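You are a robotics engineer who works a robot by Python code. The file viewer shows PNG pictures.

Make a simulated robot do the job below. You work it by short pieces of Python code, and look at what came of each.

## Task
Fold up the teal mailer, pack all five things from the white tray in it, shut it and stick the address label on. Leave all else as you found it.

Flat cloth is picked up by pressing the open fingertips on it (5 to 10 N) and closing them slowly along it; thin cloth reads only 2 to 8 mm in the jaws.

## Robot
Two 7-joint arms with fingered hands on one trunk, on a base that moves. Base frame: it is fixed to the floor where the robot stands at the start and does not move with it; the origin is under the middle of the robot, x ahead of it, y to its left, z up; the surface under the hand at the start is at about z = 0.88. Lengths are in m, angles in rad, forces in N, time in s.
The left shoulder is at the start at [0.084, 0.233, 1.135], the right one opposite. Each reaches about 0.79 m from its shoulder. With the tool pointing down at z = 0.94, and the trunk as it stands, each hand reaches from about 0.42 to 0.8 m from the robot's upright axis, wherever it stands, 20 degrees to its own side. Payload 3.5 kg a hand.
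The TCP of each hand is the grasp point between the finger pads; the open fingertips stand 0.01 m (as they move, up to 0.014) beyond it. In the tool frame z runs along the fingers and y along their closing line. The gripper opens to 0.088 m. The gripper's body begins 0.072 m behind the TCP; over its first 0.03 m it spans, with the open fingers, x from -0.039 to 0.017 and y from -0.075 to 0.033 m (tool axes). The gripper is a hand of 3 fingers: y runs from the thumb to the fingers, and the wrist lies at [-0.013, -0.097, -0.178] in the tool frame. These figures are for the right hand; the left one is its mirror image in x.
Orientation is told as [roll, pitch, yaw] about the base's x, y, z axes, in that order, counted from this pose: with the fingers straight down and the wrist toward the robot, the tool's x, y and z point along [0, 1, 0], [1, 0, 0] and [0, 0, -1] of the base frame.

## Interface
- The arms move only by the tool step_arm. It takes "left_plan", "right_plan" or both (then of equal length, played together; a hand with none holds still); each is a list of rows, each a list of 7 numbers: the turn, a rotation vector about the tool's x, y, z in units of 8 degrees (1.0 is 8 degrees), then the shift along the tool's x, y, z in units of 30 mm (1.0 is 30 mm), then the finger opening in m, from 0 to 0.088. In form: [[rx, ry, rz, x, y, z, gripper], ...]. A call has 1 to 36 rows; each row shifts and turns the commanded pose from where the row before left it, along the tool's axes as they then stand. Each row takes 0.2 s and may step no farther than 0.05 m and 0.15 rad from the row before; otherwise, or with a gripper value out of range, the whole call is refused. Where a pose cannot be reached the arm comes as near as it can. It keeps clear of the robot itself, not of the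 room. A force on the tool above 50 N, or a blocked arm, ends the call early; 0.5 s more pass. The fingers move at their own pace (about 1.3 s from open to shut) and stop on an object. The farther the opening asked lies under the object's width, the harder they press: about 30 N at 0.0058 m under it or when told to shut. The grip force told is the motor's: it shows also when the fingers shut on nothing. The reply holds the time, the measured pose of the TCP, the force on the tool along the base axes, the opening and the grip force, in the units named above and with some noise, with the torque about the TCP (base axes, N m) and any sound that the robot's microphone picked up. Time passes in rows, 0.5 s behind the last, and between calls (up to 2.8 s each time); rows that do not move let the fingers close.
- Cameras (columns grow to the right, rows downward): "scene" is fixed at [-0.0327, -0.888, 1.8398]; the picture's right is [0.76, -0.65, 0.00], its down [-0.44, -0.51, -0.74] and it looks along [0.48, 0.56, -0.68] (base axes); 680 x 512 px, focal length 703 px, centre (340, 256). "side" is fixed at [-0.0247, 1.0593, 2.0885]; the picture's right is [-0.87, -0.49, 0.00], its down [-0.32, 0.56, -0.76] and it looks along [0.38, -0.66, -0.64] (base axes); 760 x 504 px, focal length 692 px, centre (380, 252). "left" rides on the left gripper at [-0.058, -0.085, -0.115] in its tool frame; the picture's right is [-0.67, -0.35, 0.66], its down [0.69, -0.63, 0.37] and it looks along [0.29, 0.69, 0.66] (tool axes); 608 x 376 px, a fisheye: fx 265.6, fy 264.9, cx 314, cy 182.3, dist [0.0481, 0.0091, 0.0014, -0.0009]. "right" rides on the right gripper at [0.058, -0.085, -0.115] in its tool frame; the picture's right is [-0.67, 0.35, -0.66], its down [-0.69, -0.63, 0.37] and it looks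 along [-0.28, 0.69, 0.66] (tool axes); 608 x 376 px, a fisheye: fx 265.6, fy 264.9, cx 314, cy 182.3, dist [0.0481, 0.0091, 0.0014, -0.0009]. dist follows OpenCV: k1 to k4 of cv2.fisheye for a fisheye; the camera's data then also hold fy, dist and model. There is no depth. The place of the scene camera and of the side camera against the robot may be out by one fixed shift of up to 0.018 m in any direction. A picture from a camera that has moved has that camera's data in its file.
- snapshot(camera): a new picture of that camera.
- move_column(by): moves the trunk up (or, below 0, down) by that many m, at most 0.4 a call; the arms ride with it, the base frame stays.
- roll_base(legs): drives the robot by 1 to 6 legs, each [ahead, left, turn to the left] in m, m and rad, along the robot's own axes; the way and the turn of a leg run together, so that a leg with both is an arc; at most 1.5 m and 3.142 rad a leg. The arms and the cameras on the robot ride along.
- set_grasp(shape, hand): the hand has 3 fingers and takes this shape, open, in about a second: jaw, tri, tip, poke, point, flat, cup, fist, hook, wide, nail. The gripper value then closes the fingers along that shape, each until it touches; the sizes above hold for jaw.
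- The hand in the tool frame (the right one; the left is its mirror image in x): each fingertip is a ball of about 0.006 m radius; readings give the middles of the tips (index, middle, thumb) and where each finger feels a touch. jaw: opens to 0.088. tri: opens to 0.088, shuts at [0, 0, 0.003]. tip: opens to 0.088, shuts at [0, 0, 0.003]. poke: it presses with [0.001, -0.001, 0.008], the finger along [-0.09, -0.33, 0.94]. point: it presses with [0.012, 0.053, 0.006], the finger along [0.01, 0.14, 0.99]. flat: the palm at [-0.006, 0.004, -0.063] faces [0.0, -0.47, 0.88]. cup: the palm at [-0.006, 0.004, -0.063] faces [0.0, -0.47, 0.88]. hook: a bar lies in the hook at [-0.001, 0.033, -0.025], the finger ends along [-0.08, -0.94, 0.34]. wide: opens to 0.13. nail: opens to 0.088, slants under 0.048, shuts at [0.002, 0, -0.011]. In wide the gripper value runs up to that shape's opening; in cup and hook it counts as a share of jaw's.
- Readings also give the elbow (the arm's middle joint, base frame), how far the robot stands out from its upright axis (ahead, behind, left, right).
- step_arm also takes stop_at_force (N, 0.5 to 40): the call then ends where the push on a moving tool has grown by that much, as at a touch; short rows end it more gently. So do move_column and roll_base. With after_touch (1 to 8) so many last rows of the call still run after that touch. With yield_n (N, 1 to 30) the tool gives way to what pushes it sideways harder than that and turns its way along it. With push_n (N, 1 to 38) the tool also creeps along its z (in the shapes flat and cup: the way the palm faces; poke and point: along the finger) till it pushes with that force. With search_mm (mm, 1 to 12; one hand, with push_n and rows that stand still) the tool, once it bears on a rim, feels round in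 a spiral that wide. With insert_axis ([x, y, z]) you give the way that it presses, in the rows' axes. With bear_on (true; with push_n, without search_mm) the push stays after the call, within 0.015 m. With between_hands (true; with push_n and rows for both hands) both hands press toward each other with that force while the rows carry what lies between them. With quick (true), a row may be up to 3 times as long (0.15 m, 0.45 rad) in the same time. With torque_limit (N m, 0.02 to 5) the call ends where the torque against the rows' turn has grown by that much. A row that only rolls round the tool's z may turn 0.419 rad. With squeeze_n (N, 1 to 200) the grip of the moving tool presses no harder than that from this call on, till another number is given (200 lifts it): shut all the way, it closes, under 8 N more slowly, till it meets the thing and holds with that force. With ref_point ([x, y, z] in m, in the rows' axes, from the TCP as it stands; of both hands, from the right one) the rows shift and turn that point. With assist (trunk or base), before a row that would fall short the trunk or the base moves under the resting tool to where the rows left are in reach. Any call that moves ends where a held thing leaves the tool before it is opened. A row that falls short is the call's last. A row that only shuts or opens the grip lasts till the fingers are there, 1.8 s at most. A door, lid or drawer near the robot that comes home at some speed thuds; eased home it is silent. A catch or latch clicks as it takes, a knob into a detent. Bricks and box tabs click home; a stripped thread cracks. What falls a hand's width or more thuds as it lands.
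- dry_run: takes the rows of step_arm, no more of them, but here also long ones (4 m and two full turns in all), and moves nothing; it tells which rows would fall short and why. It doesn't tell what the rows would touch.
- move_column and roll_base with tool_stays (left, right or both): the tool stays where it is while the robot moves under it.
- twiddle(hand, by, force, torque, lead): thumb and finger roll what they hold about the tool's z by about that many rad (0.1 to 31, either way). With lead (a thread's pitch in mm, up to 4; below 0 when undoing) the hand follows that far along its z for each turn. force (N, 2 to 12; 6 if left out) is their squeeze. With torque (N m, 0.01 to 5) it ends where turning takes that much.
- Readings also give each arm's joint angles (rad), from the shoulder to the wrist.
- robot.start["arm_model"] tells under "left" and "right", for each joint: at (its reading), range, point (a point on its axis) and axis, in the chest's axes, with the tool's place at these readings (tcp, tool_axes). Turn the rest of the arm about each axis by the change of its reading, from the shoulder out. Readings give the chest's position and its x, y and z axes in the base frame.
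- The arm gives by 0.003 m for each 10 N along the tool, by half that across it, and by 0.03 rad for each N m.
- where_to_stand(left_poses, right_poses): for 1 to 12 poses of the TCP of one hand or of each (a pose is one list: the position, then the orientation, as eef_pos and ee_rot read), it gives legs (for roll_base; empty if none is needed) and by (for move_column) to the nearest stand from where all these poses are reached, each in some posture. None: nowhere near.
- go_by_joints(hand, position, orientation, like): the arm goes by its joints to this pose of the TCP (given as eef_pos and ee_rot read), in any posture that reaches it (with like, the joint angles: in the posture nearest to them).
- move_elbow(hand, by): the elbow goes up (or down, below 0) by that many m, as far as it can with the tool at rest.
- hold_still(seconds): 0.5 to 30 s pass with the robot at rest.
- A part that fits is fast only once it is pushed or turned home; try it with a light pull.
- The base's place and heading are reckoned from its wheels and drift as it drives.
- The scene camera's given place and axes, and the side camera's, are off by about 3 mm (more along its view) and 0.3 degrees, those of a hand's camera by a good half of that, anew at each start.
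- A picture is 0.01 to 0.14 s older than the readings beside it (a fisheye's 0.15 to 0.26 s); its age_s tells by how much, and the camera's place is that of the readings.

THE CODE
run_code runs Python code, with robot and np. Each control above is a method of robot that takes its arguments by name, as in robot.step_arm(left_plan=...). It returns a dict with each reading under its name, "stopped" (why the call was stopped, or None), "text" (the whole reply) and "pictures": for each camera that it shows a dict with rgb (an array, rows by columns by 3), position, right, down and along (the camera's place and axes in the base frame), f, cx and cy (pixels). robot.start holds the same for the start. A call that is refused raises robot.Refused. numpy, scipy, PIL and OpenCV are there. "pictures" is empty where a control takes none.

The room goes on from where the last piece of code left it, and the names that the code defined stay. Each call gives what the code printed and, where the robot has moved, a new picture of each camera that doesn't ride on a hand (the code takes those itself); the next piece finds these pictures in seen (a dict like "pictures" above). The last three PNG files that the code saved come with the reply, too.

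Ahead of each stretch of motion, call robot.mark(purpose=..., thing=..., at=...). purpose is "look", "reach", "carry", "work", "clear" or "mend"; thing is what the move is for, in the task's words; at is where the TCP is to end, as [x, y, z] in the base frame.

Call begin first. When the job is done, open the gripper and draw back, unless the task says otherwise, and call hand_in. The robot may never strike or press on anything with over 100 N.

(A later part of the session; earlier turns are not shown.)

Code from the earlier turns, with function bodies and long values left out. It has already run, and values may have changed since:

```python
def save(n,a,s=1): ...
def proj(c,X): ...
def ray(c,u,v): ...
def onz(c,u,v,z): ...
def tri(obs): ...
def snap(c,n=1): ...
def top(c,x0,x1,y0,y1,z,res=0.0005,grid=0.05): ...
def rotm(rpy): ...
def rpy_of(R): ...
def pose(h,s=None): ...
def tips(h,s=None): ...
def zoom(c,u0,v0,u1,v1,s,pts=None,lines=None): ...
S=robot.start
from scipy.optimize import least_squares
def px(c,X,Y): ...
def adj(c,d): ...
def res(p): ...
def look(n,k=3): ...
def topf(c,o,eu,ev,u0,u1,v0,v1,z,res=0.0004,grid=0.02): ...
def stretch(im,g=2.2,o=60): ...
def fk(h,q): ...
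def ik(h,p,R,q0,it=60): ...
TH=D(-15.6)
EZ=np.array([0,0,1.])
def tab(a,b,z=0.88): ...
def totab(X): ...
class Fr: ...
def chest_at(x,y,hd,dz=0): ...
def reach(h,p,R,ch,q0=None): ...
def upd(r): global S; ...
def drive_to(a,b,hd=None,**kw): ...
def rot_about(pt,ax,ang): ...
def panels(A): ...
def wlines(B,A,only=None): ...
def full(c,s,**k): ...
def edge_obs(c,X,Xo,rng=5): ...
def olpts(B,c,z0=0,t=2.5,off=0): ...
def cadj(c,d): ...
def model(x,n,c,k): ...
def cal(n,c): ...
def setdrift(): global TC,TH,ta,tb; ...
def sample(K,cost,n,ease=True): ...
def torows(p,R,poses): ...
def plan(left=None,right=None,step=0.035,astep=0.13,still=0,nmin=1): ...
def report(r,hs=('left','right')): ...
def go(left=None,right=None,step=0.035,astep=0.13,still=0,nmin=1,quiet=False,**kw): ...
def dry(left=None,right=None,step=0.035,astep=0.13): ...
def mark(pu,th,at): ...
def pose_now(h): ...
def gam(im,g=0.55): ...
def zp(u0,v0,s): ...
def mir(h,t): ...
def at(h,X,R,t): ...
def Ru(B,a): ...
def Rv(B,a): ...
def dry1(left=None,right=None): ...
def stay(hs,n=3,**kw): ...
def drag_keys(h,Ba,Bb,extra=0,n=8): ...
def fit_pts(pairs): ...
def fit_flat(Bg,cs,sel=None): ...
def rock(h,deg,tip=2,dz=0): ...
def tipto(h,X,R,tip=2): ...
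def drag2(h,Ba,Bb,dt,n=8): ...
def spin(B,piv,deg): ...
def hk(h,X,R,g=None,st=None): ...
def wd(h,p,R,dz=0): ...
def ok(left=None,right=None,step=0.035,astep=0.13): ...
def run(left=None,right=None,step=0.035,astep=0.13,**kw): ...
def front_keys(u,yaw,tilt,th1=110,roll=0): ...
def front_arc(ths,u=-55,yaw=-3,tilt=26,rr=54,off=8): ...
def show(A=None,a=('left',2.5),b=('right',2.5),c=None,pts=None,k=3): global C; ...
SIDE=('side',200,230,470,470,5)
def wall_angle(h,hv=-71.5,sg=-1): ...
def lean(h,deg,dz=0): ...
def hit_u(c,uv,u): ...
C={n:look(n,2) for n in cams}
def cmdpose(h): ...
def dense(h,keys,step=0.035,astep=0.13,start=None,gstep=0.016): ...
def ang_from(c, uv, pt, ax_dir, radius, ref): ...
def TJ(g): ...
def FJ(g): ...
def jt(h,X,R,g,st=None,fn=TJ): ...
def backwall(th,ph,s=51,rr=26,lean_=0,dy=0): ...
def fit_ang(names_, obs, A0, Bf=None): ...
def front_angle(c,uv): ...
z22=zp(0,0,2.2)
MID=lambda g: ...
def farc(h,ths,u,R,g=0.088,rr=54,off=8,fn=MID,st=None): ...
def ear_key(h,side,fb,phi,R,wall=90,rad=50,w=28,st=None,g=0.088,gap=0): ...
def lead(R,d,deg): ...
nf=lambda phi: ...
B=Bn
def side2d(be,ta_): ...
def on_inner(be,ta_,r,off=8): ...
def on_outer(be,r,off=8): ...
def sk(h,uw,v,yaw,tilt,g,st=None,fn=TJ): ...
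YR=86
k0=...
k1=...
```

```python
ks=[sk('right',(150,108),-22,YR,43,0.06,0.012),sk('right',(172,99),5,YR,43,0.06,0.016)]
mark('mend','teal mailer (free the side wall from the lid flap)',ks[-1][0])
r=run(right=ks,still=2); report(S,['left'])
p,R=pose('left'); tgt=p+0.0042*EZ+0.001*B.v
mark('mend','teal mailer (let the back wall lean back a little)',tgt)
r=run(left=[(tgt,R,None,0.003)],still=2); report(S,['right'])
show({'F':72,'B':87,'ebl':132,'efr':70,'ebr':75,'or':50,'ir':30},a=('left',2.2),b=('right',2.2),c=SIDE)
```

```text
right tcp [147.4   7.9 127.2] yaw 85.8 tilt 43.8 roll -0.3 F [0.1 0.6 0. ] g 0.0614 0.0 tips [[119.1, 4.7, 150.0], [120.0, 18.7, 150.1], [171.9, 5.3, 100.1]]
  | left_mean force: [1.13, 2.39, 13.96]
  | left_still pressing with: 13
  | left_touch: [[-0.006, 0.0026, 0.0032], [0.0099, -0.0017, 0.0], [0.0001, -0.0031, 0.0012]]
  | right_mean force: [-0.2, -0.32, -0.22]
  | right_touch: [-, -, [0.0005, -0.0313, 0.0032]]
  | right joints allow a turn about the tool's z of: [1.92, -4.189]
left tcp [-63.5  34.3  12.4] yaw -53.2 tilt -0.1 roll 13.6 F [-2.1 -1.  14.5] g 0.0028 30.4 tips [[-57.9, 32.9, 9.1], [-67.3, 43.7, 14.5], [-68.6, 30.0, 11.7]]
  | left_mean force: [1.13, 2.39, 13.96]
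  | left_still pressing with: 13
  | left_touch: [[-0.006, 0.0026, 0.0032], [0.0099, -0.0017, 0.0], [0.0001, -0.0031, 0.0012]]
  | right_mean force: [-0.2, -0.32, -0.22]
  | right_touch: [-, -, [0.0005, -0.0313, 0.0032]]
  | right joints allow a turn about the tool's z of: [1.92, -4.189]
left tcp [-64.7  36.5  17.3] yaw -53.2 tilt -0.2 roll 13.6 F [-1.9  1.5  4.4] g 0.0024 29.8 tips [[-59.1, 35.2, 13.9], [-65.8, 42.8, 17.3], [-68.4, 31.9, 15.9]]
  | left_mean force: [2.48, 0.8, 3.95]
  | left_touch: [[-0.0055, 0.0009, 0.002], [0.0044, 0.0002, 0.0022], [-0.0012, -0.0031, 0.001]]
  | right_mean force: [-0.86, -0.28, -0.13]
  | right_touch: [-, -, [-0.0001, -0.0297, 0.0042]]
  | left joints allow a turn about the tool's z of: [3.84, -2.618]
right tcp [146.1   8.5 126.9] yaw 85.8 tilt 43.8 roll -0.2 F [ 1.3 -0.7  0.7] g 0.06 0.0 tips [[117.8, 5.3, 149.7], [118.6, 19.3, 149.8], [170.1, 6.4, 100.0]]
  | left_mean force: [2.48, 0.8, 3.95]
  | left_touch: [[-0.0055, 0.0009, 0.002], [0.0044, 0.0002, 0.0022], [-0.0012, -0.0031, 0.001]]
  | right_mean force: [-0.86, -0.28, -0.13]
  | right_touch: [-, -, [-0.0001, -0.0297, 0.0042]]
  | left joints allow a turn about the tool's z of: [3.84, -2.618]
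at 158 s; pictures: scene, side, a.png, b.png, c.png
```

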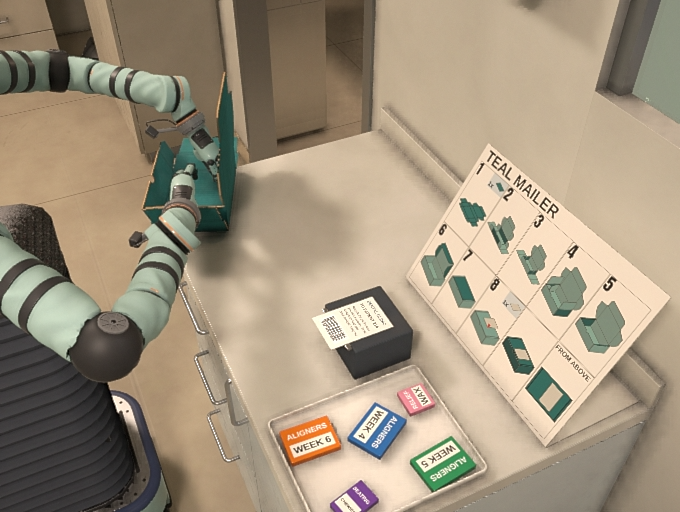

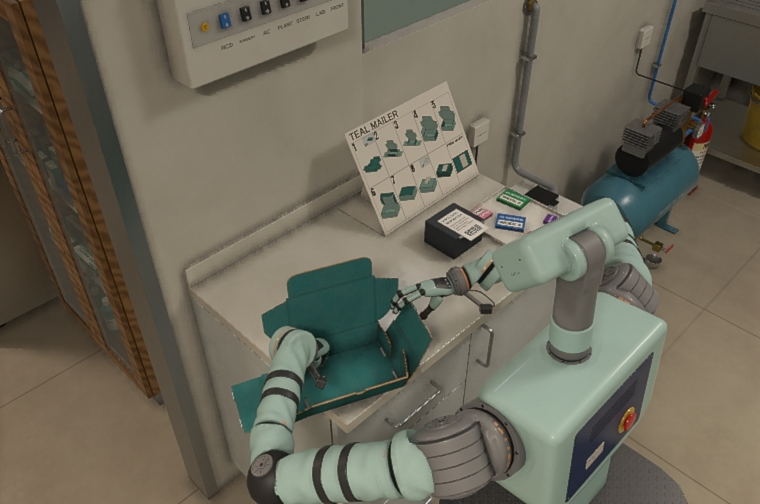

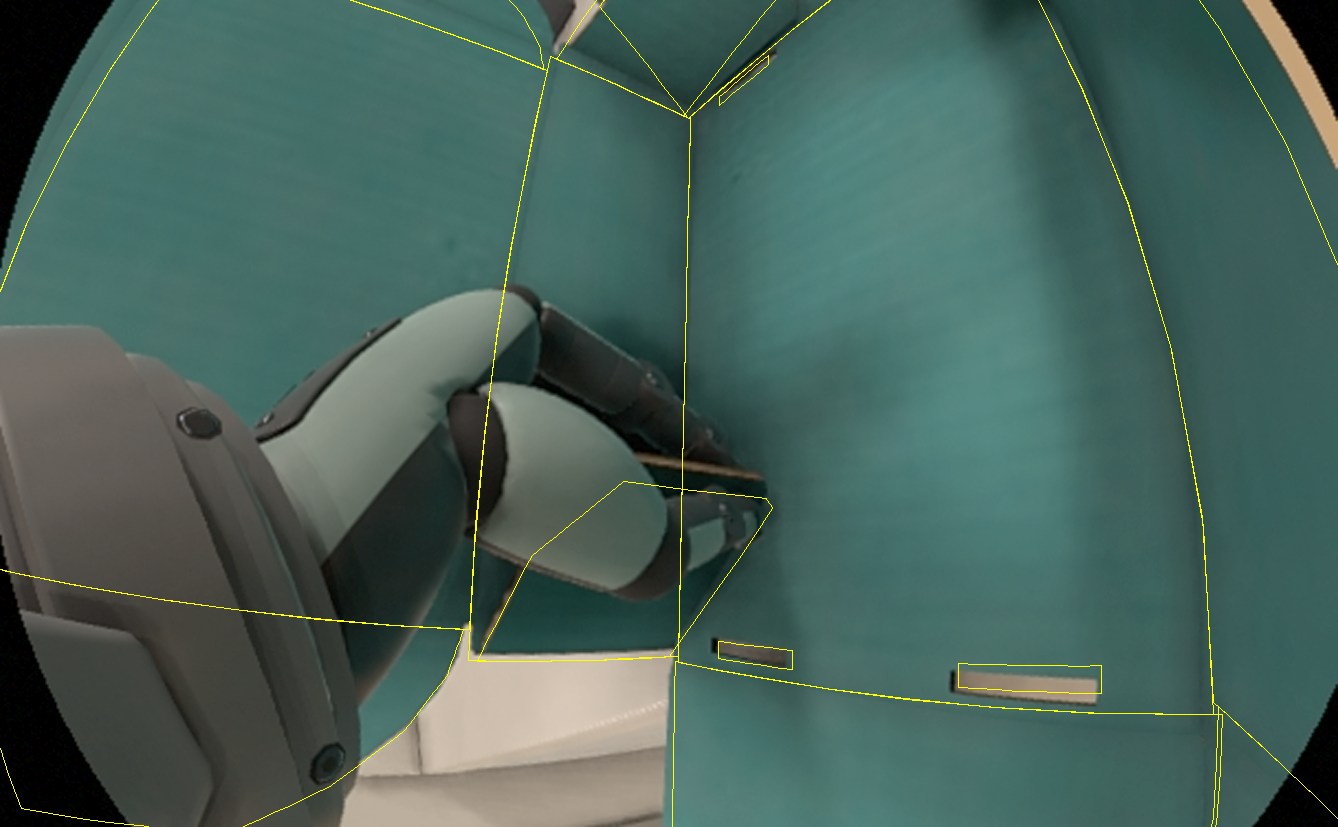

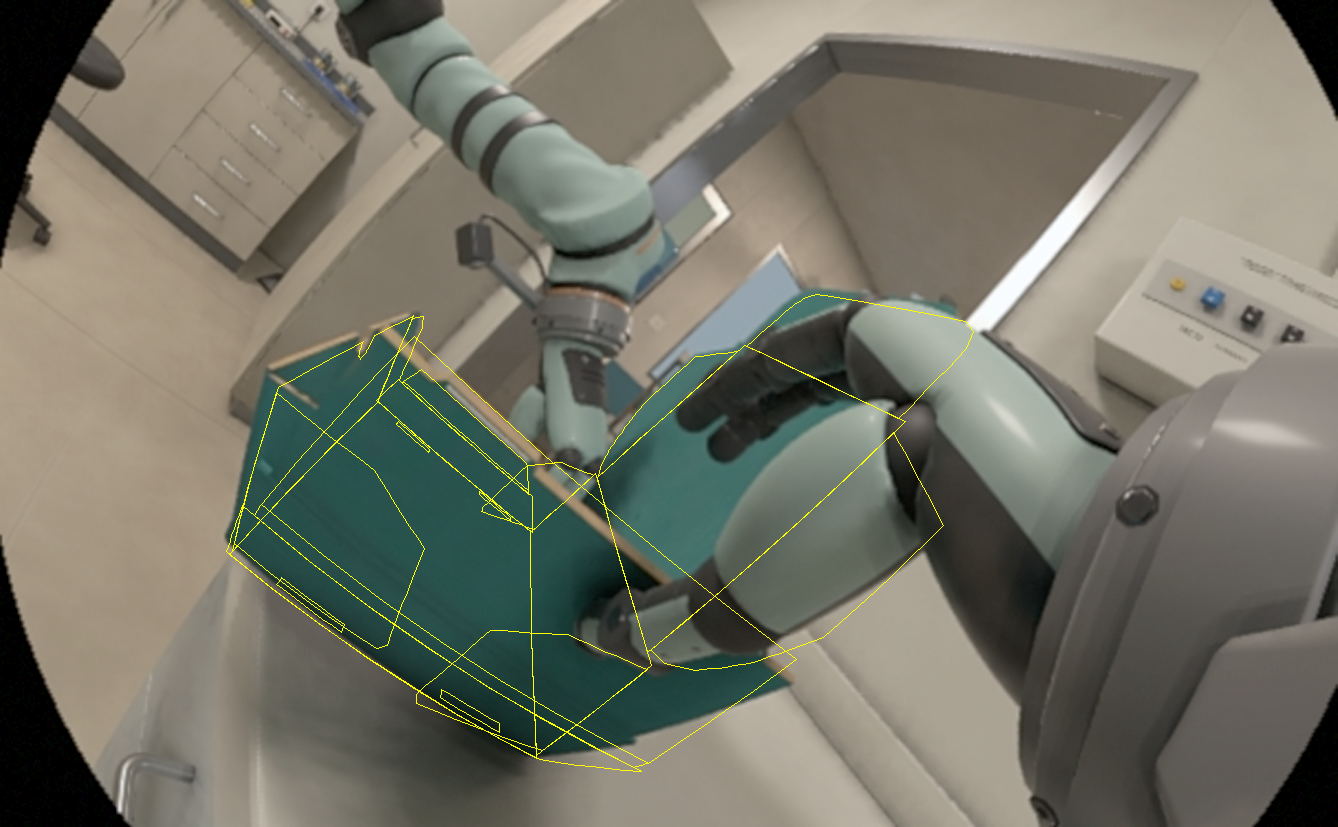

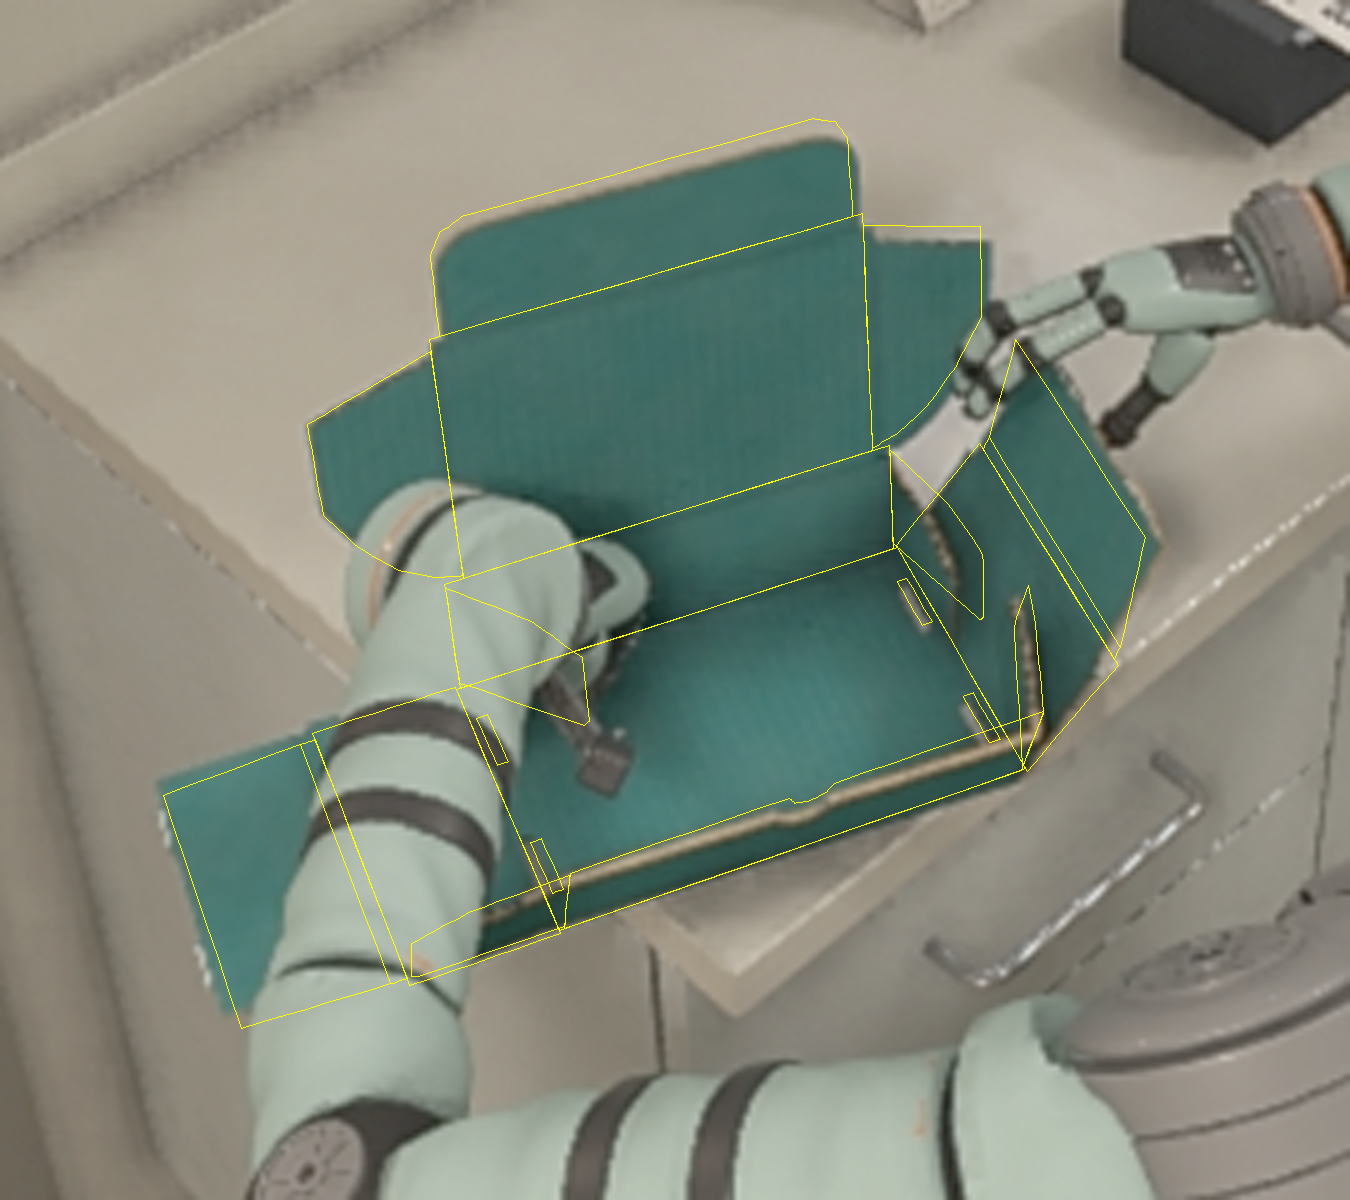

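```python
prs=[((-102,37.5),onz(C['left'],*z22(752,655),0.882)),((-102,-37.5),onz(C['left'],*z22(1024,688),0.882)),
     ((108,-73),onz(C['right'],*z22(227,538),0.881)),((108,73),onz(C['right'],*z22(538,753),0.881))]
Bn,e=fit_pts(prs); print(e,totab(Bn.o),np.degrees(Bn.hd-TH))
for a_,X in prs: print(a_,Bn.inv(X).round(1))
B=Bn
k1=[sk('right',on_inner(*bt,48),v,YR,tl,0.06,0.016) for bt,v,tl in [((54,50),10,44),((61,60),10,45),((64,70),10,46)]]
mark('work','teal mailer (raise the right side wall)',k1[-1][0])
r=run(right=k1,still=2); report(S,['left'])
show({'F':67,'B':89,'ebl':132,'efr':78,'ebr':88,'or':64,'ir':70},a=('left',2.2),b=('right',2.2),c=SIDE)
```

```text
0.003941048549000514 [0.0813 0.0964 0.88  ] -22.06954711865597
(-102, 37.5) [-98.6  37.6   2. ]
(-102, -37.5) [-99.5 -38.    2. ]
(108, -73) [104.7 -75.2   1. ]
(108, 73) [105.4  75.6   1. ]
right tcp [ 87.2  10.2 135.6] yaw 86.5 tilt 46.1 roll -0.3 F [ 1.8 -0.1  0.1] g 0.0599 0.1 tips [[59.9, 6.7, 159.5], [60.6, 20.6, 159.6], [110.7, 8.6, 108.9]]
  | left_mean force: [2.06, 0.98, 3.75]
  | left_touch: [[-0.0059, 0.0008, 0.0018], [0.0083, -0.0013, 0.0013], [-0.003, -0.0017, 0.0014]]
  | right_mean force: [-0.34, -0.92, 0.37]
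  | right_touch: [-, -, [0.0, -0.0331, 0.0066]]
  | right joints allow a turn about the tool's z of: [1.571, -4.363]
left tcp [-60.8  35.1  17.1] yaw -52.5 tilt -0.3 roll 13.5 F [-1.7  0.7  4. ] g 0.002 30.2 tips [[-55.2, 33.9, 13.8], [-63.3, 43.2, 18.1], [-64.4, 30.5, 15.7]]
  | left_mean force: [2.06, 0.98, 3.75]
  | left_touch: [[-0.0059, 0.0008, 0.0018], [0.0083, -0.0013, 0.0013], [-0.003, -0.0017, 0.0014]]
  | right_mean force: [-0.34, -0.92, 0.37]
  | right_touch: [-, -, [0.0, -0.0331, 0.0066]]
  | right joints allow a turn about the tool's z of: [1.571, -4.363]
at 159 s; pictures: scene, side, a.png, b.png, c.png
```

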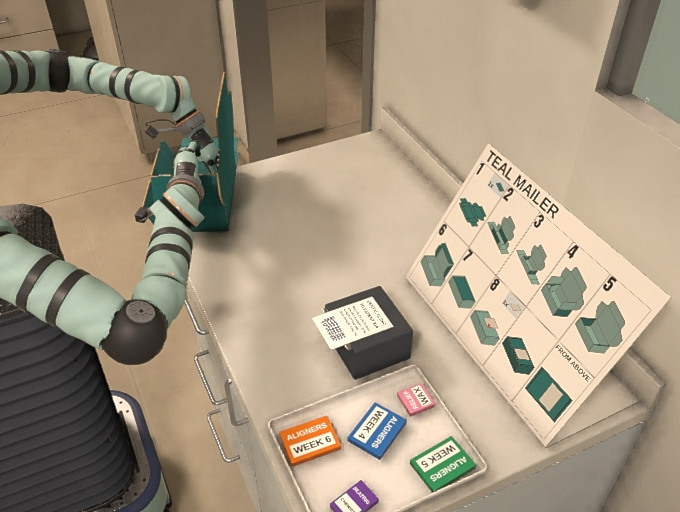

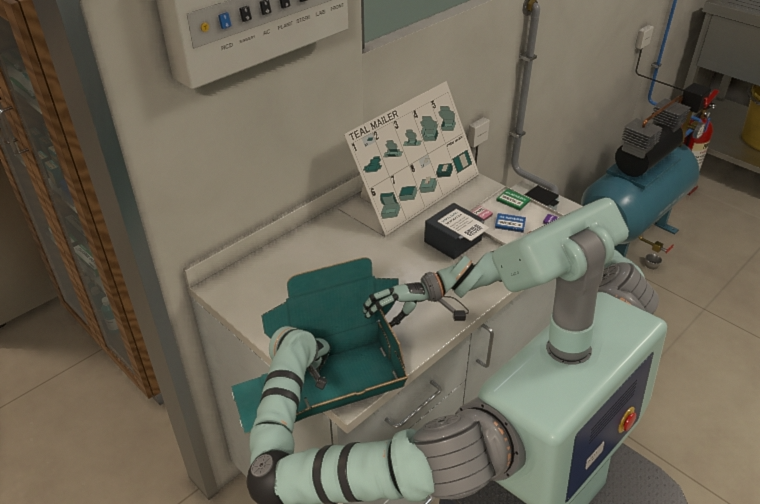

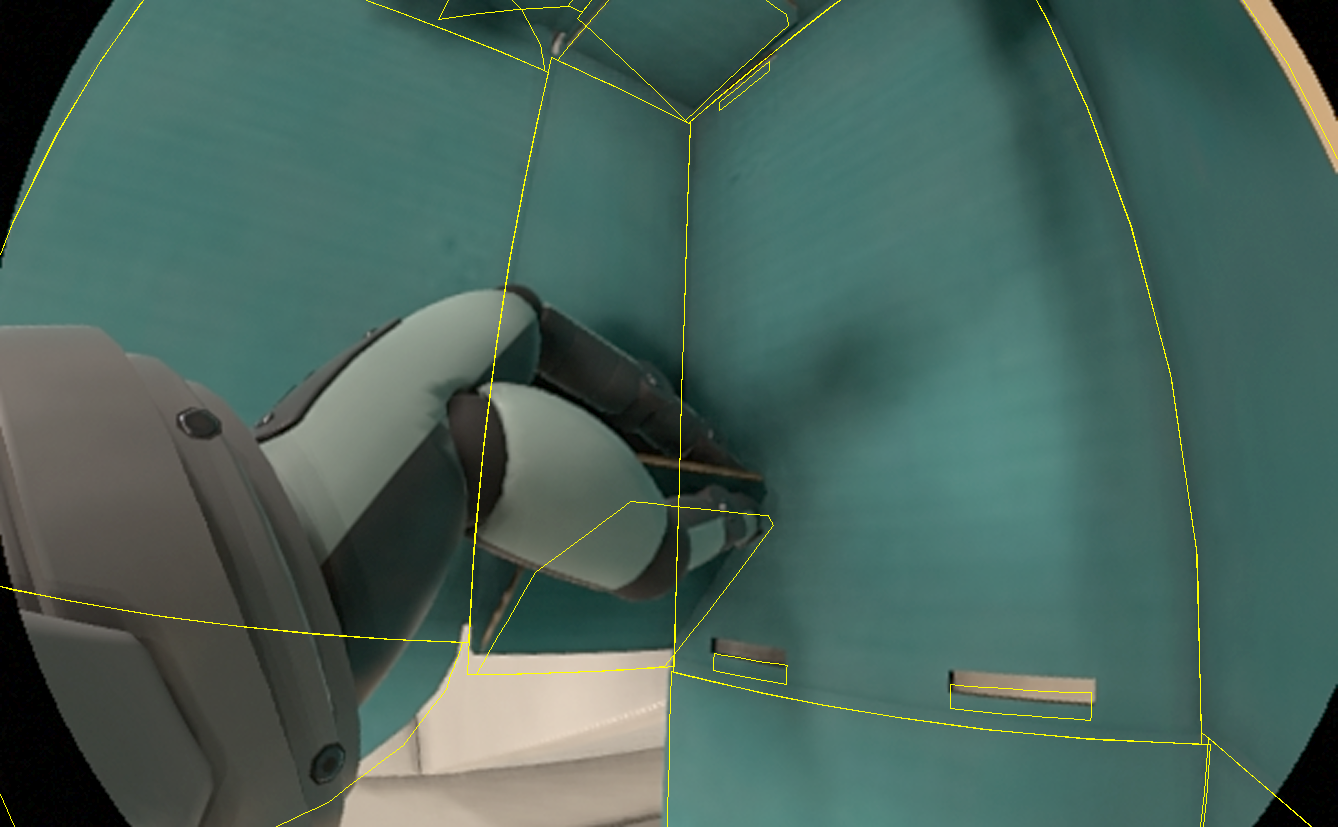

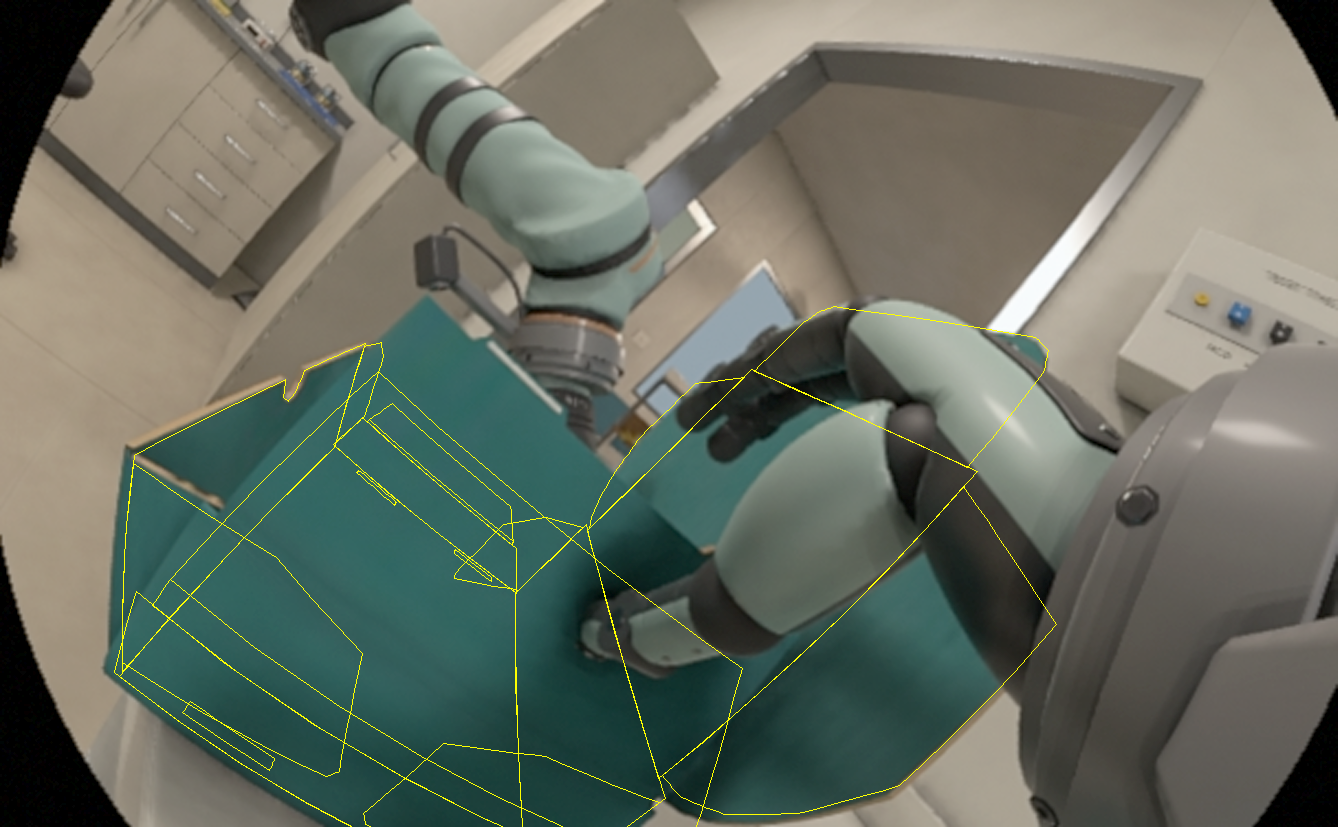

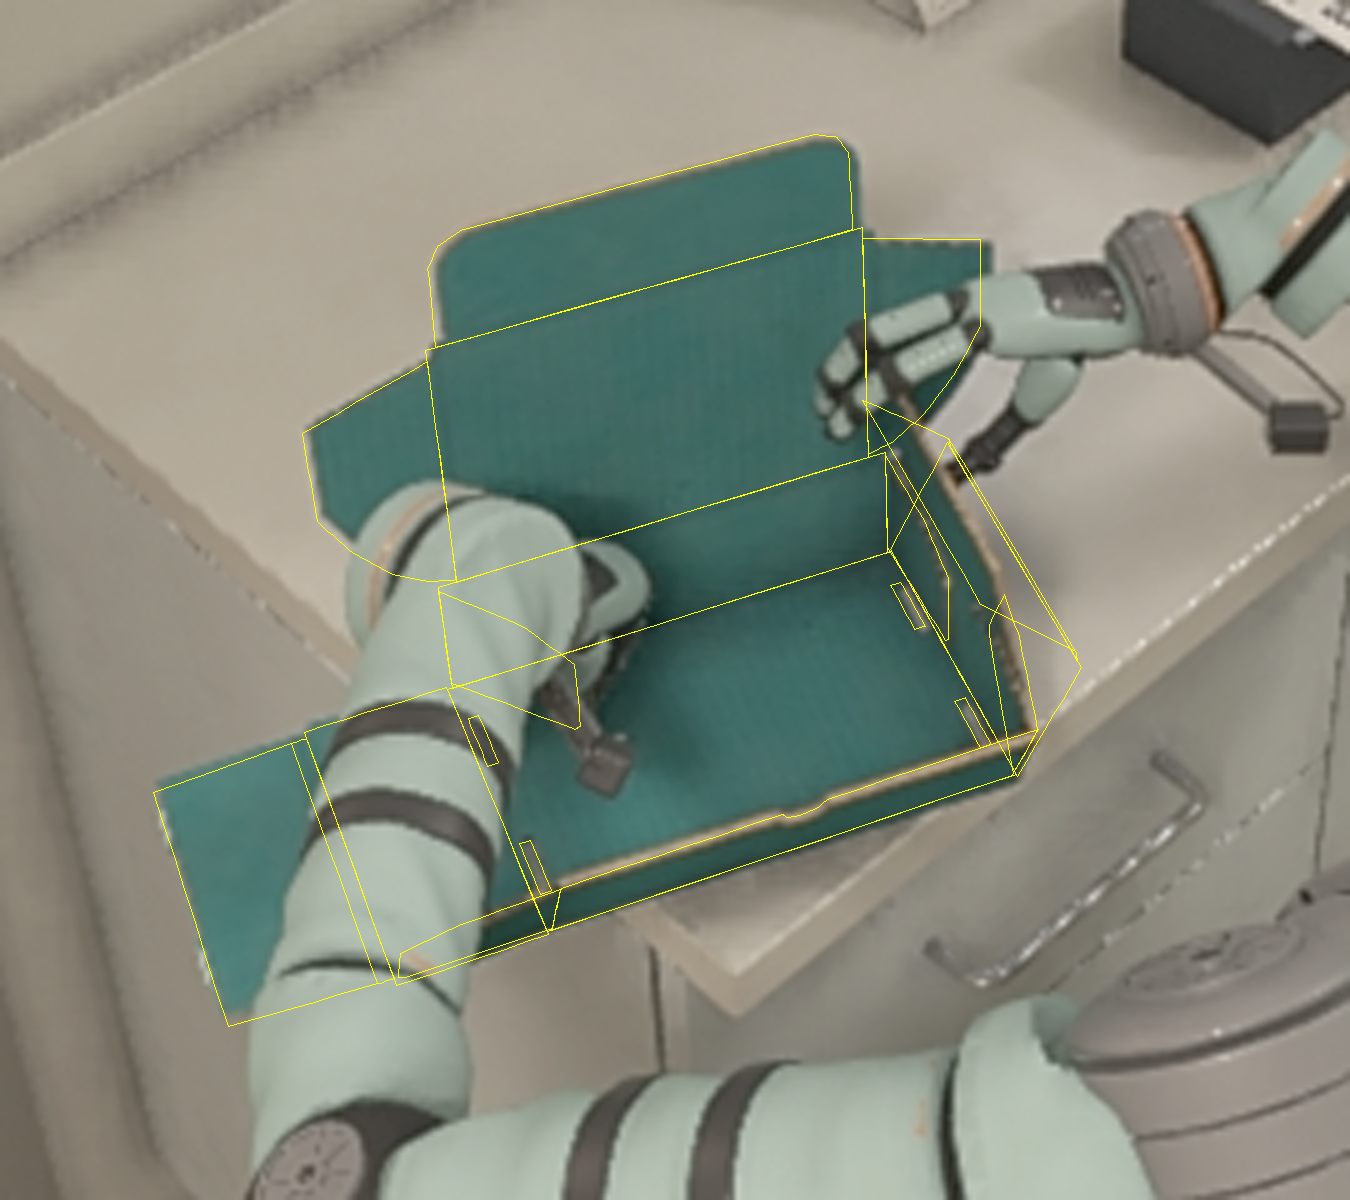

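```python
B=Fr(B.p(3.5,0,0),B.hd)
zs5=zp(200,230,5)
X1,e1=tri([(C['right'],*z22(428,297)),(C['side'],*zs5(1000,575))]); print(B.inv(X1).round(1),e1)
def fit_side(obs,s='r',A0=(75,45)):
    f=lambda x:np.concatenate([proj(c,B.p(*panels({'o'+s:x[0],'i'+s:x[1]})[pn+s][i]))-uv for c,uv,pn,i in obs])
    so=least_squares(f,A0); return so.x.round(1),np.abs(so.fun).max().round(1)
print(fit_side([(C['right'],z22(428,297),'i',1),(C['side'],zs5(1000,575),'i',1),(C['side'],zs5(900,397),'i',2)]))
show({'F':67,'B':89,'ebl':132,'efr':82,'ebr':88,'or':77,'ir':42},a=('scene',130,120,270,250,8),b=('right',2.2),c=SIDE)
```

```text
[ 95.4 -68.8 134.7] [0.0014, 0.0014]
(array([82.2, 23.8]), np.float64(7.6))
at 159 s; pictures: a.png, b.png, c.png
```

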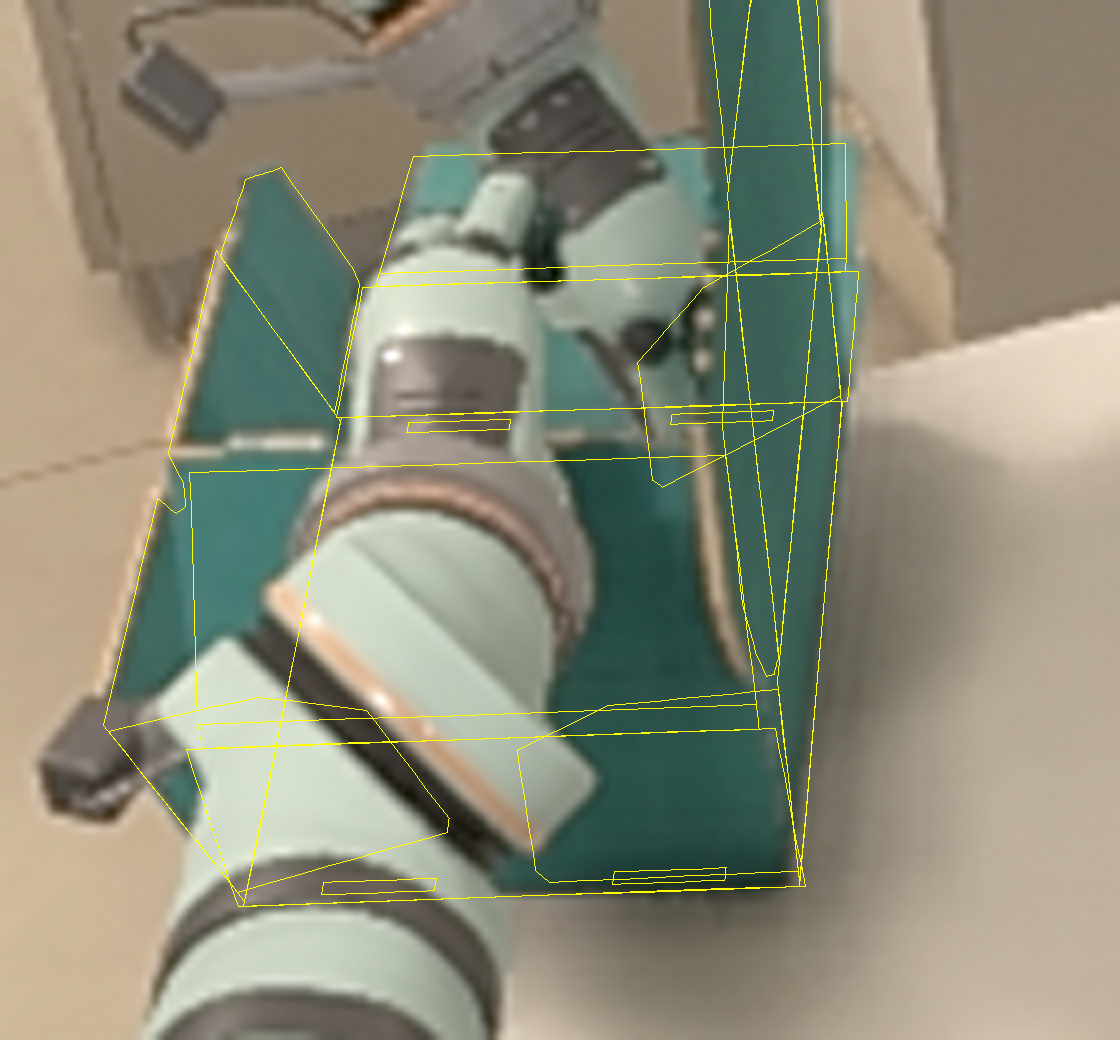

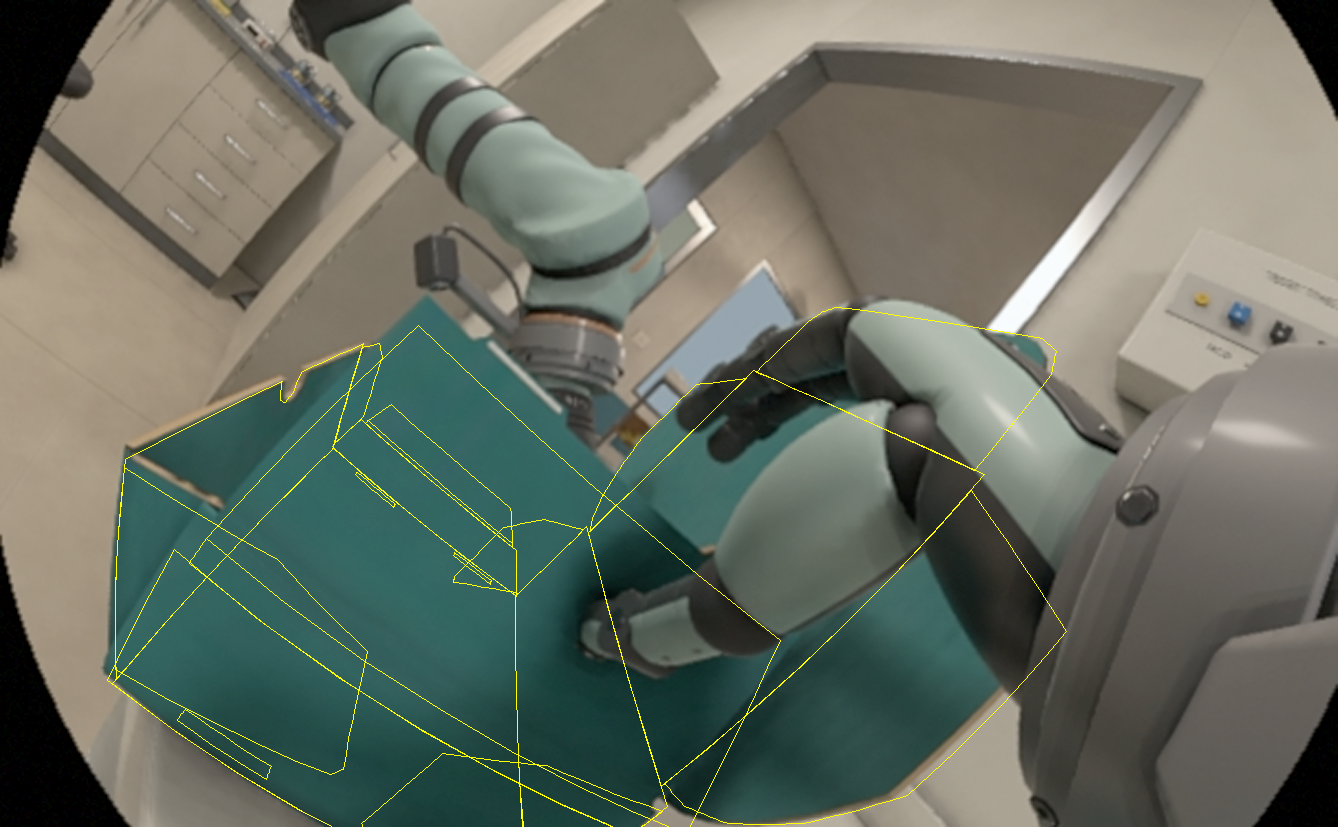

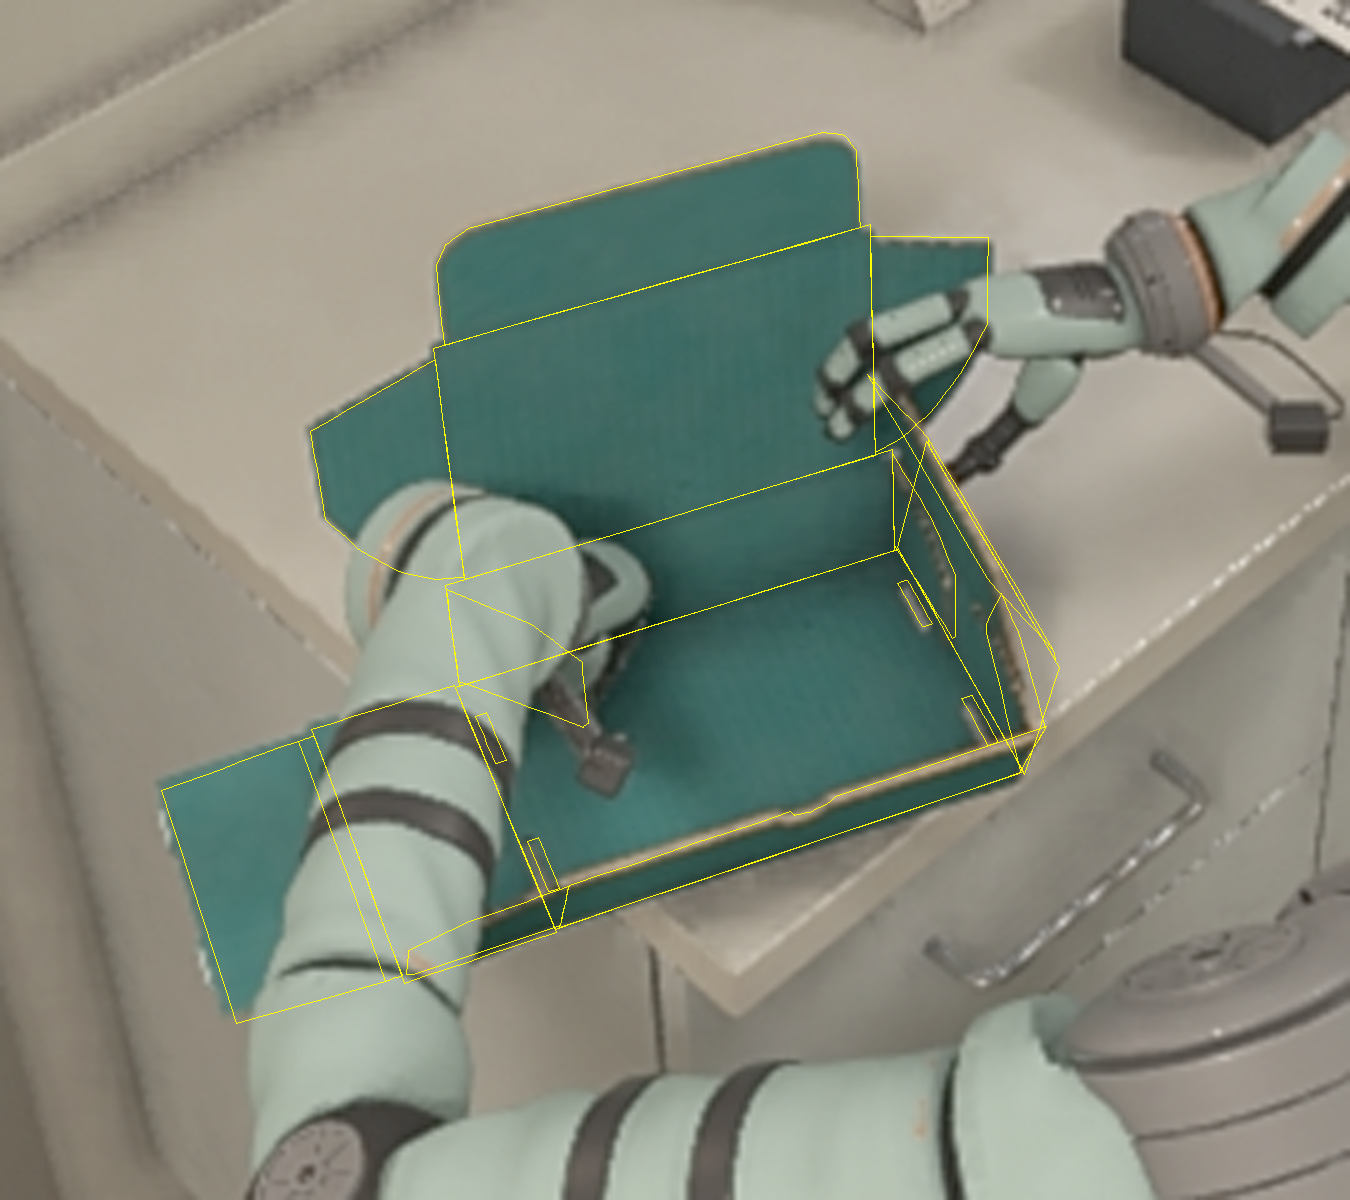

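```python
ks=[sk('right',(150,104),10,YR,49,0.06,0.025),sk('right',(200,88),8,YR,52,0.06,0.03),sk('right',(252,72),5,YR,54,0.06,0.03)]
mark('reach','teal mailer (right inner wall, fingers onto its outer face)',ks[-1][0])
r=run(right=ks); report(S,['left'])
show({'F':67,'B':89,'ebl':132,'efr':75,'ebr':85,'or':47,'ir':8},a=('scene',130,140,270,270,8),b=('right',2.2),c=SIDE)
```

```text
right tcp [232.3   7.6 100.9] yaw 85.8 tilt 53.5 roll 0.1 F [-0.7 -0.6 -0.6] g 0.0597 0.2 tips [[208.2, 4.1, 128.1], [209.0, 18.1, 128.2], [252.0, 6.0, 71.4]]
  | left_touch: [[-0.0063, 0.0008, 0.0021], [0.0078, -0.0014, 0.0003], [-0.0006, -0.0028, 0.0011]]
  | right joints allow a turn about the tool's z of: [1.396, -3.84]
left tcp [-64.9  35.3  16.2] yaw -52.5 tilt -0.2 roll 13.5 F [-1.6  0.6  3.9] g 0.0021 30.1 tips [[-59.3, 34.0, 12.9], [-67.4, 43.3, 17.2], [-68.5, 30.6, 14.8]]
  | left_touch: [[-0.0063, 0.0008, 0.0021], [0.0078, -0.0014, 0.0003], [-0.0006, -0.0028, 0.0011]]
  | right joints allow a turn about the tool's z of: [1.396, -3.84]
at 161 s; pictures: scene, side, a.png, b.png, c.png
```

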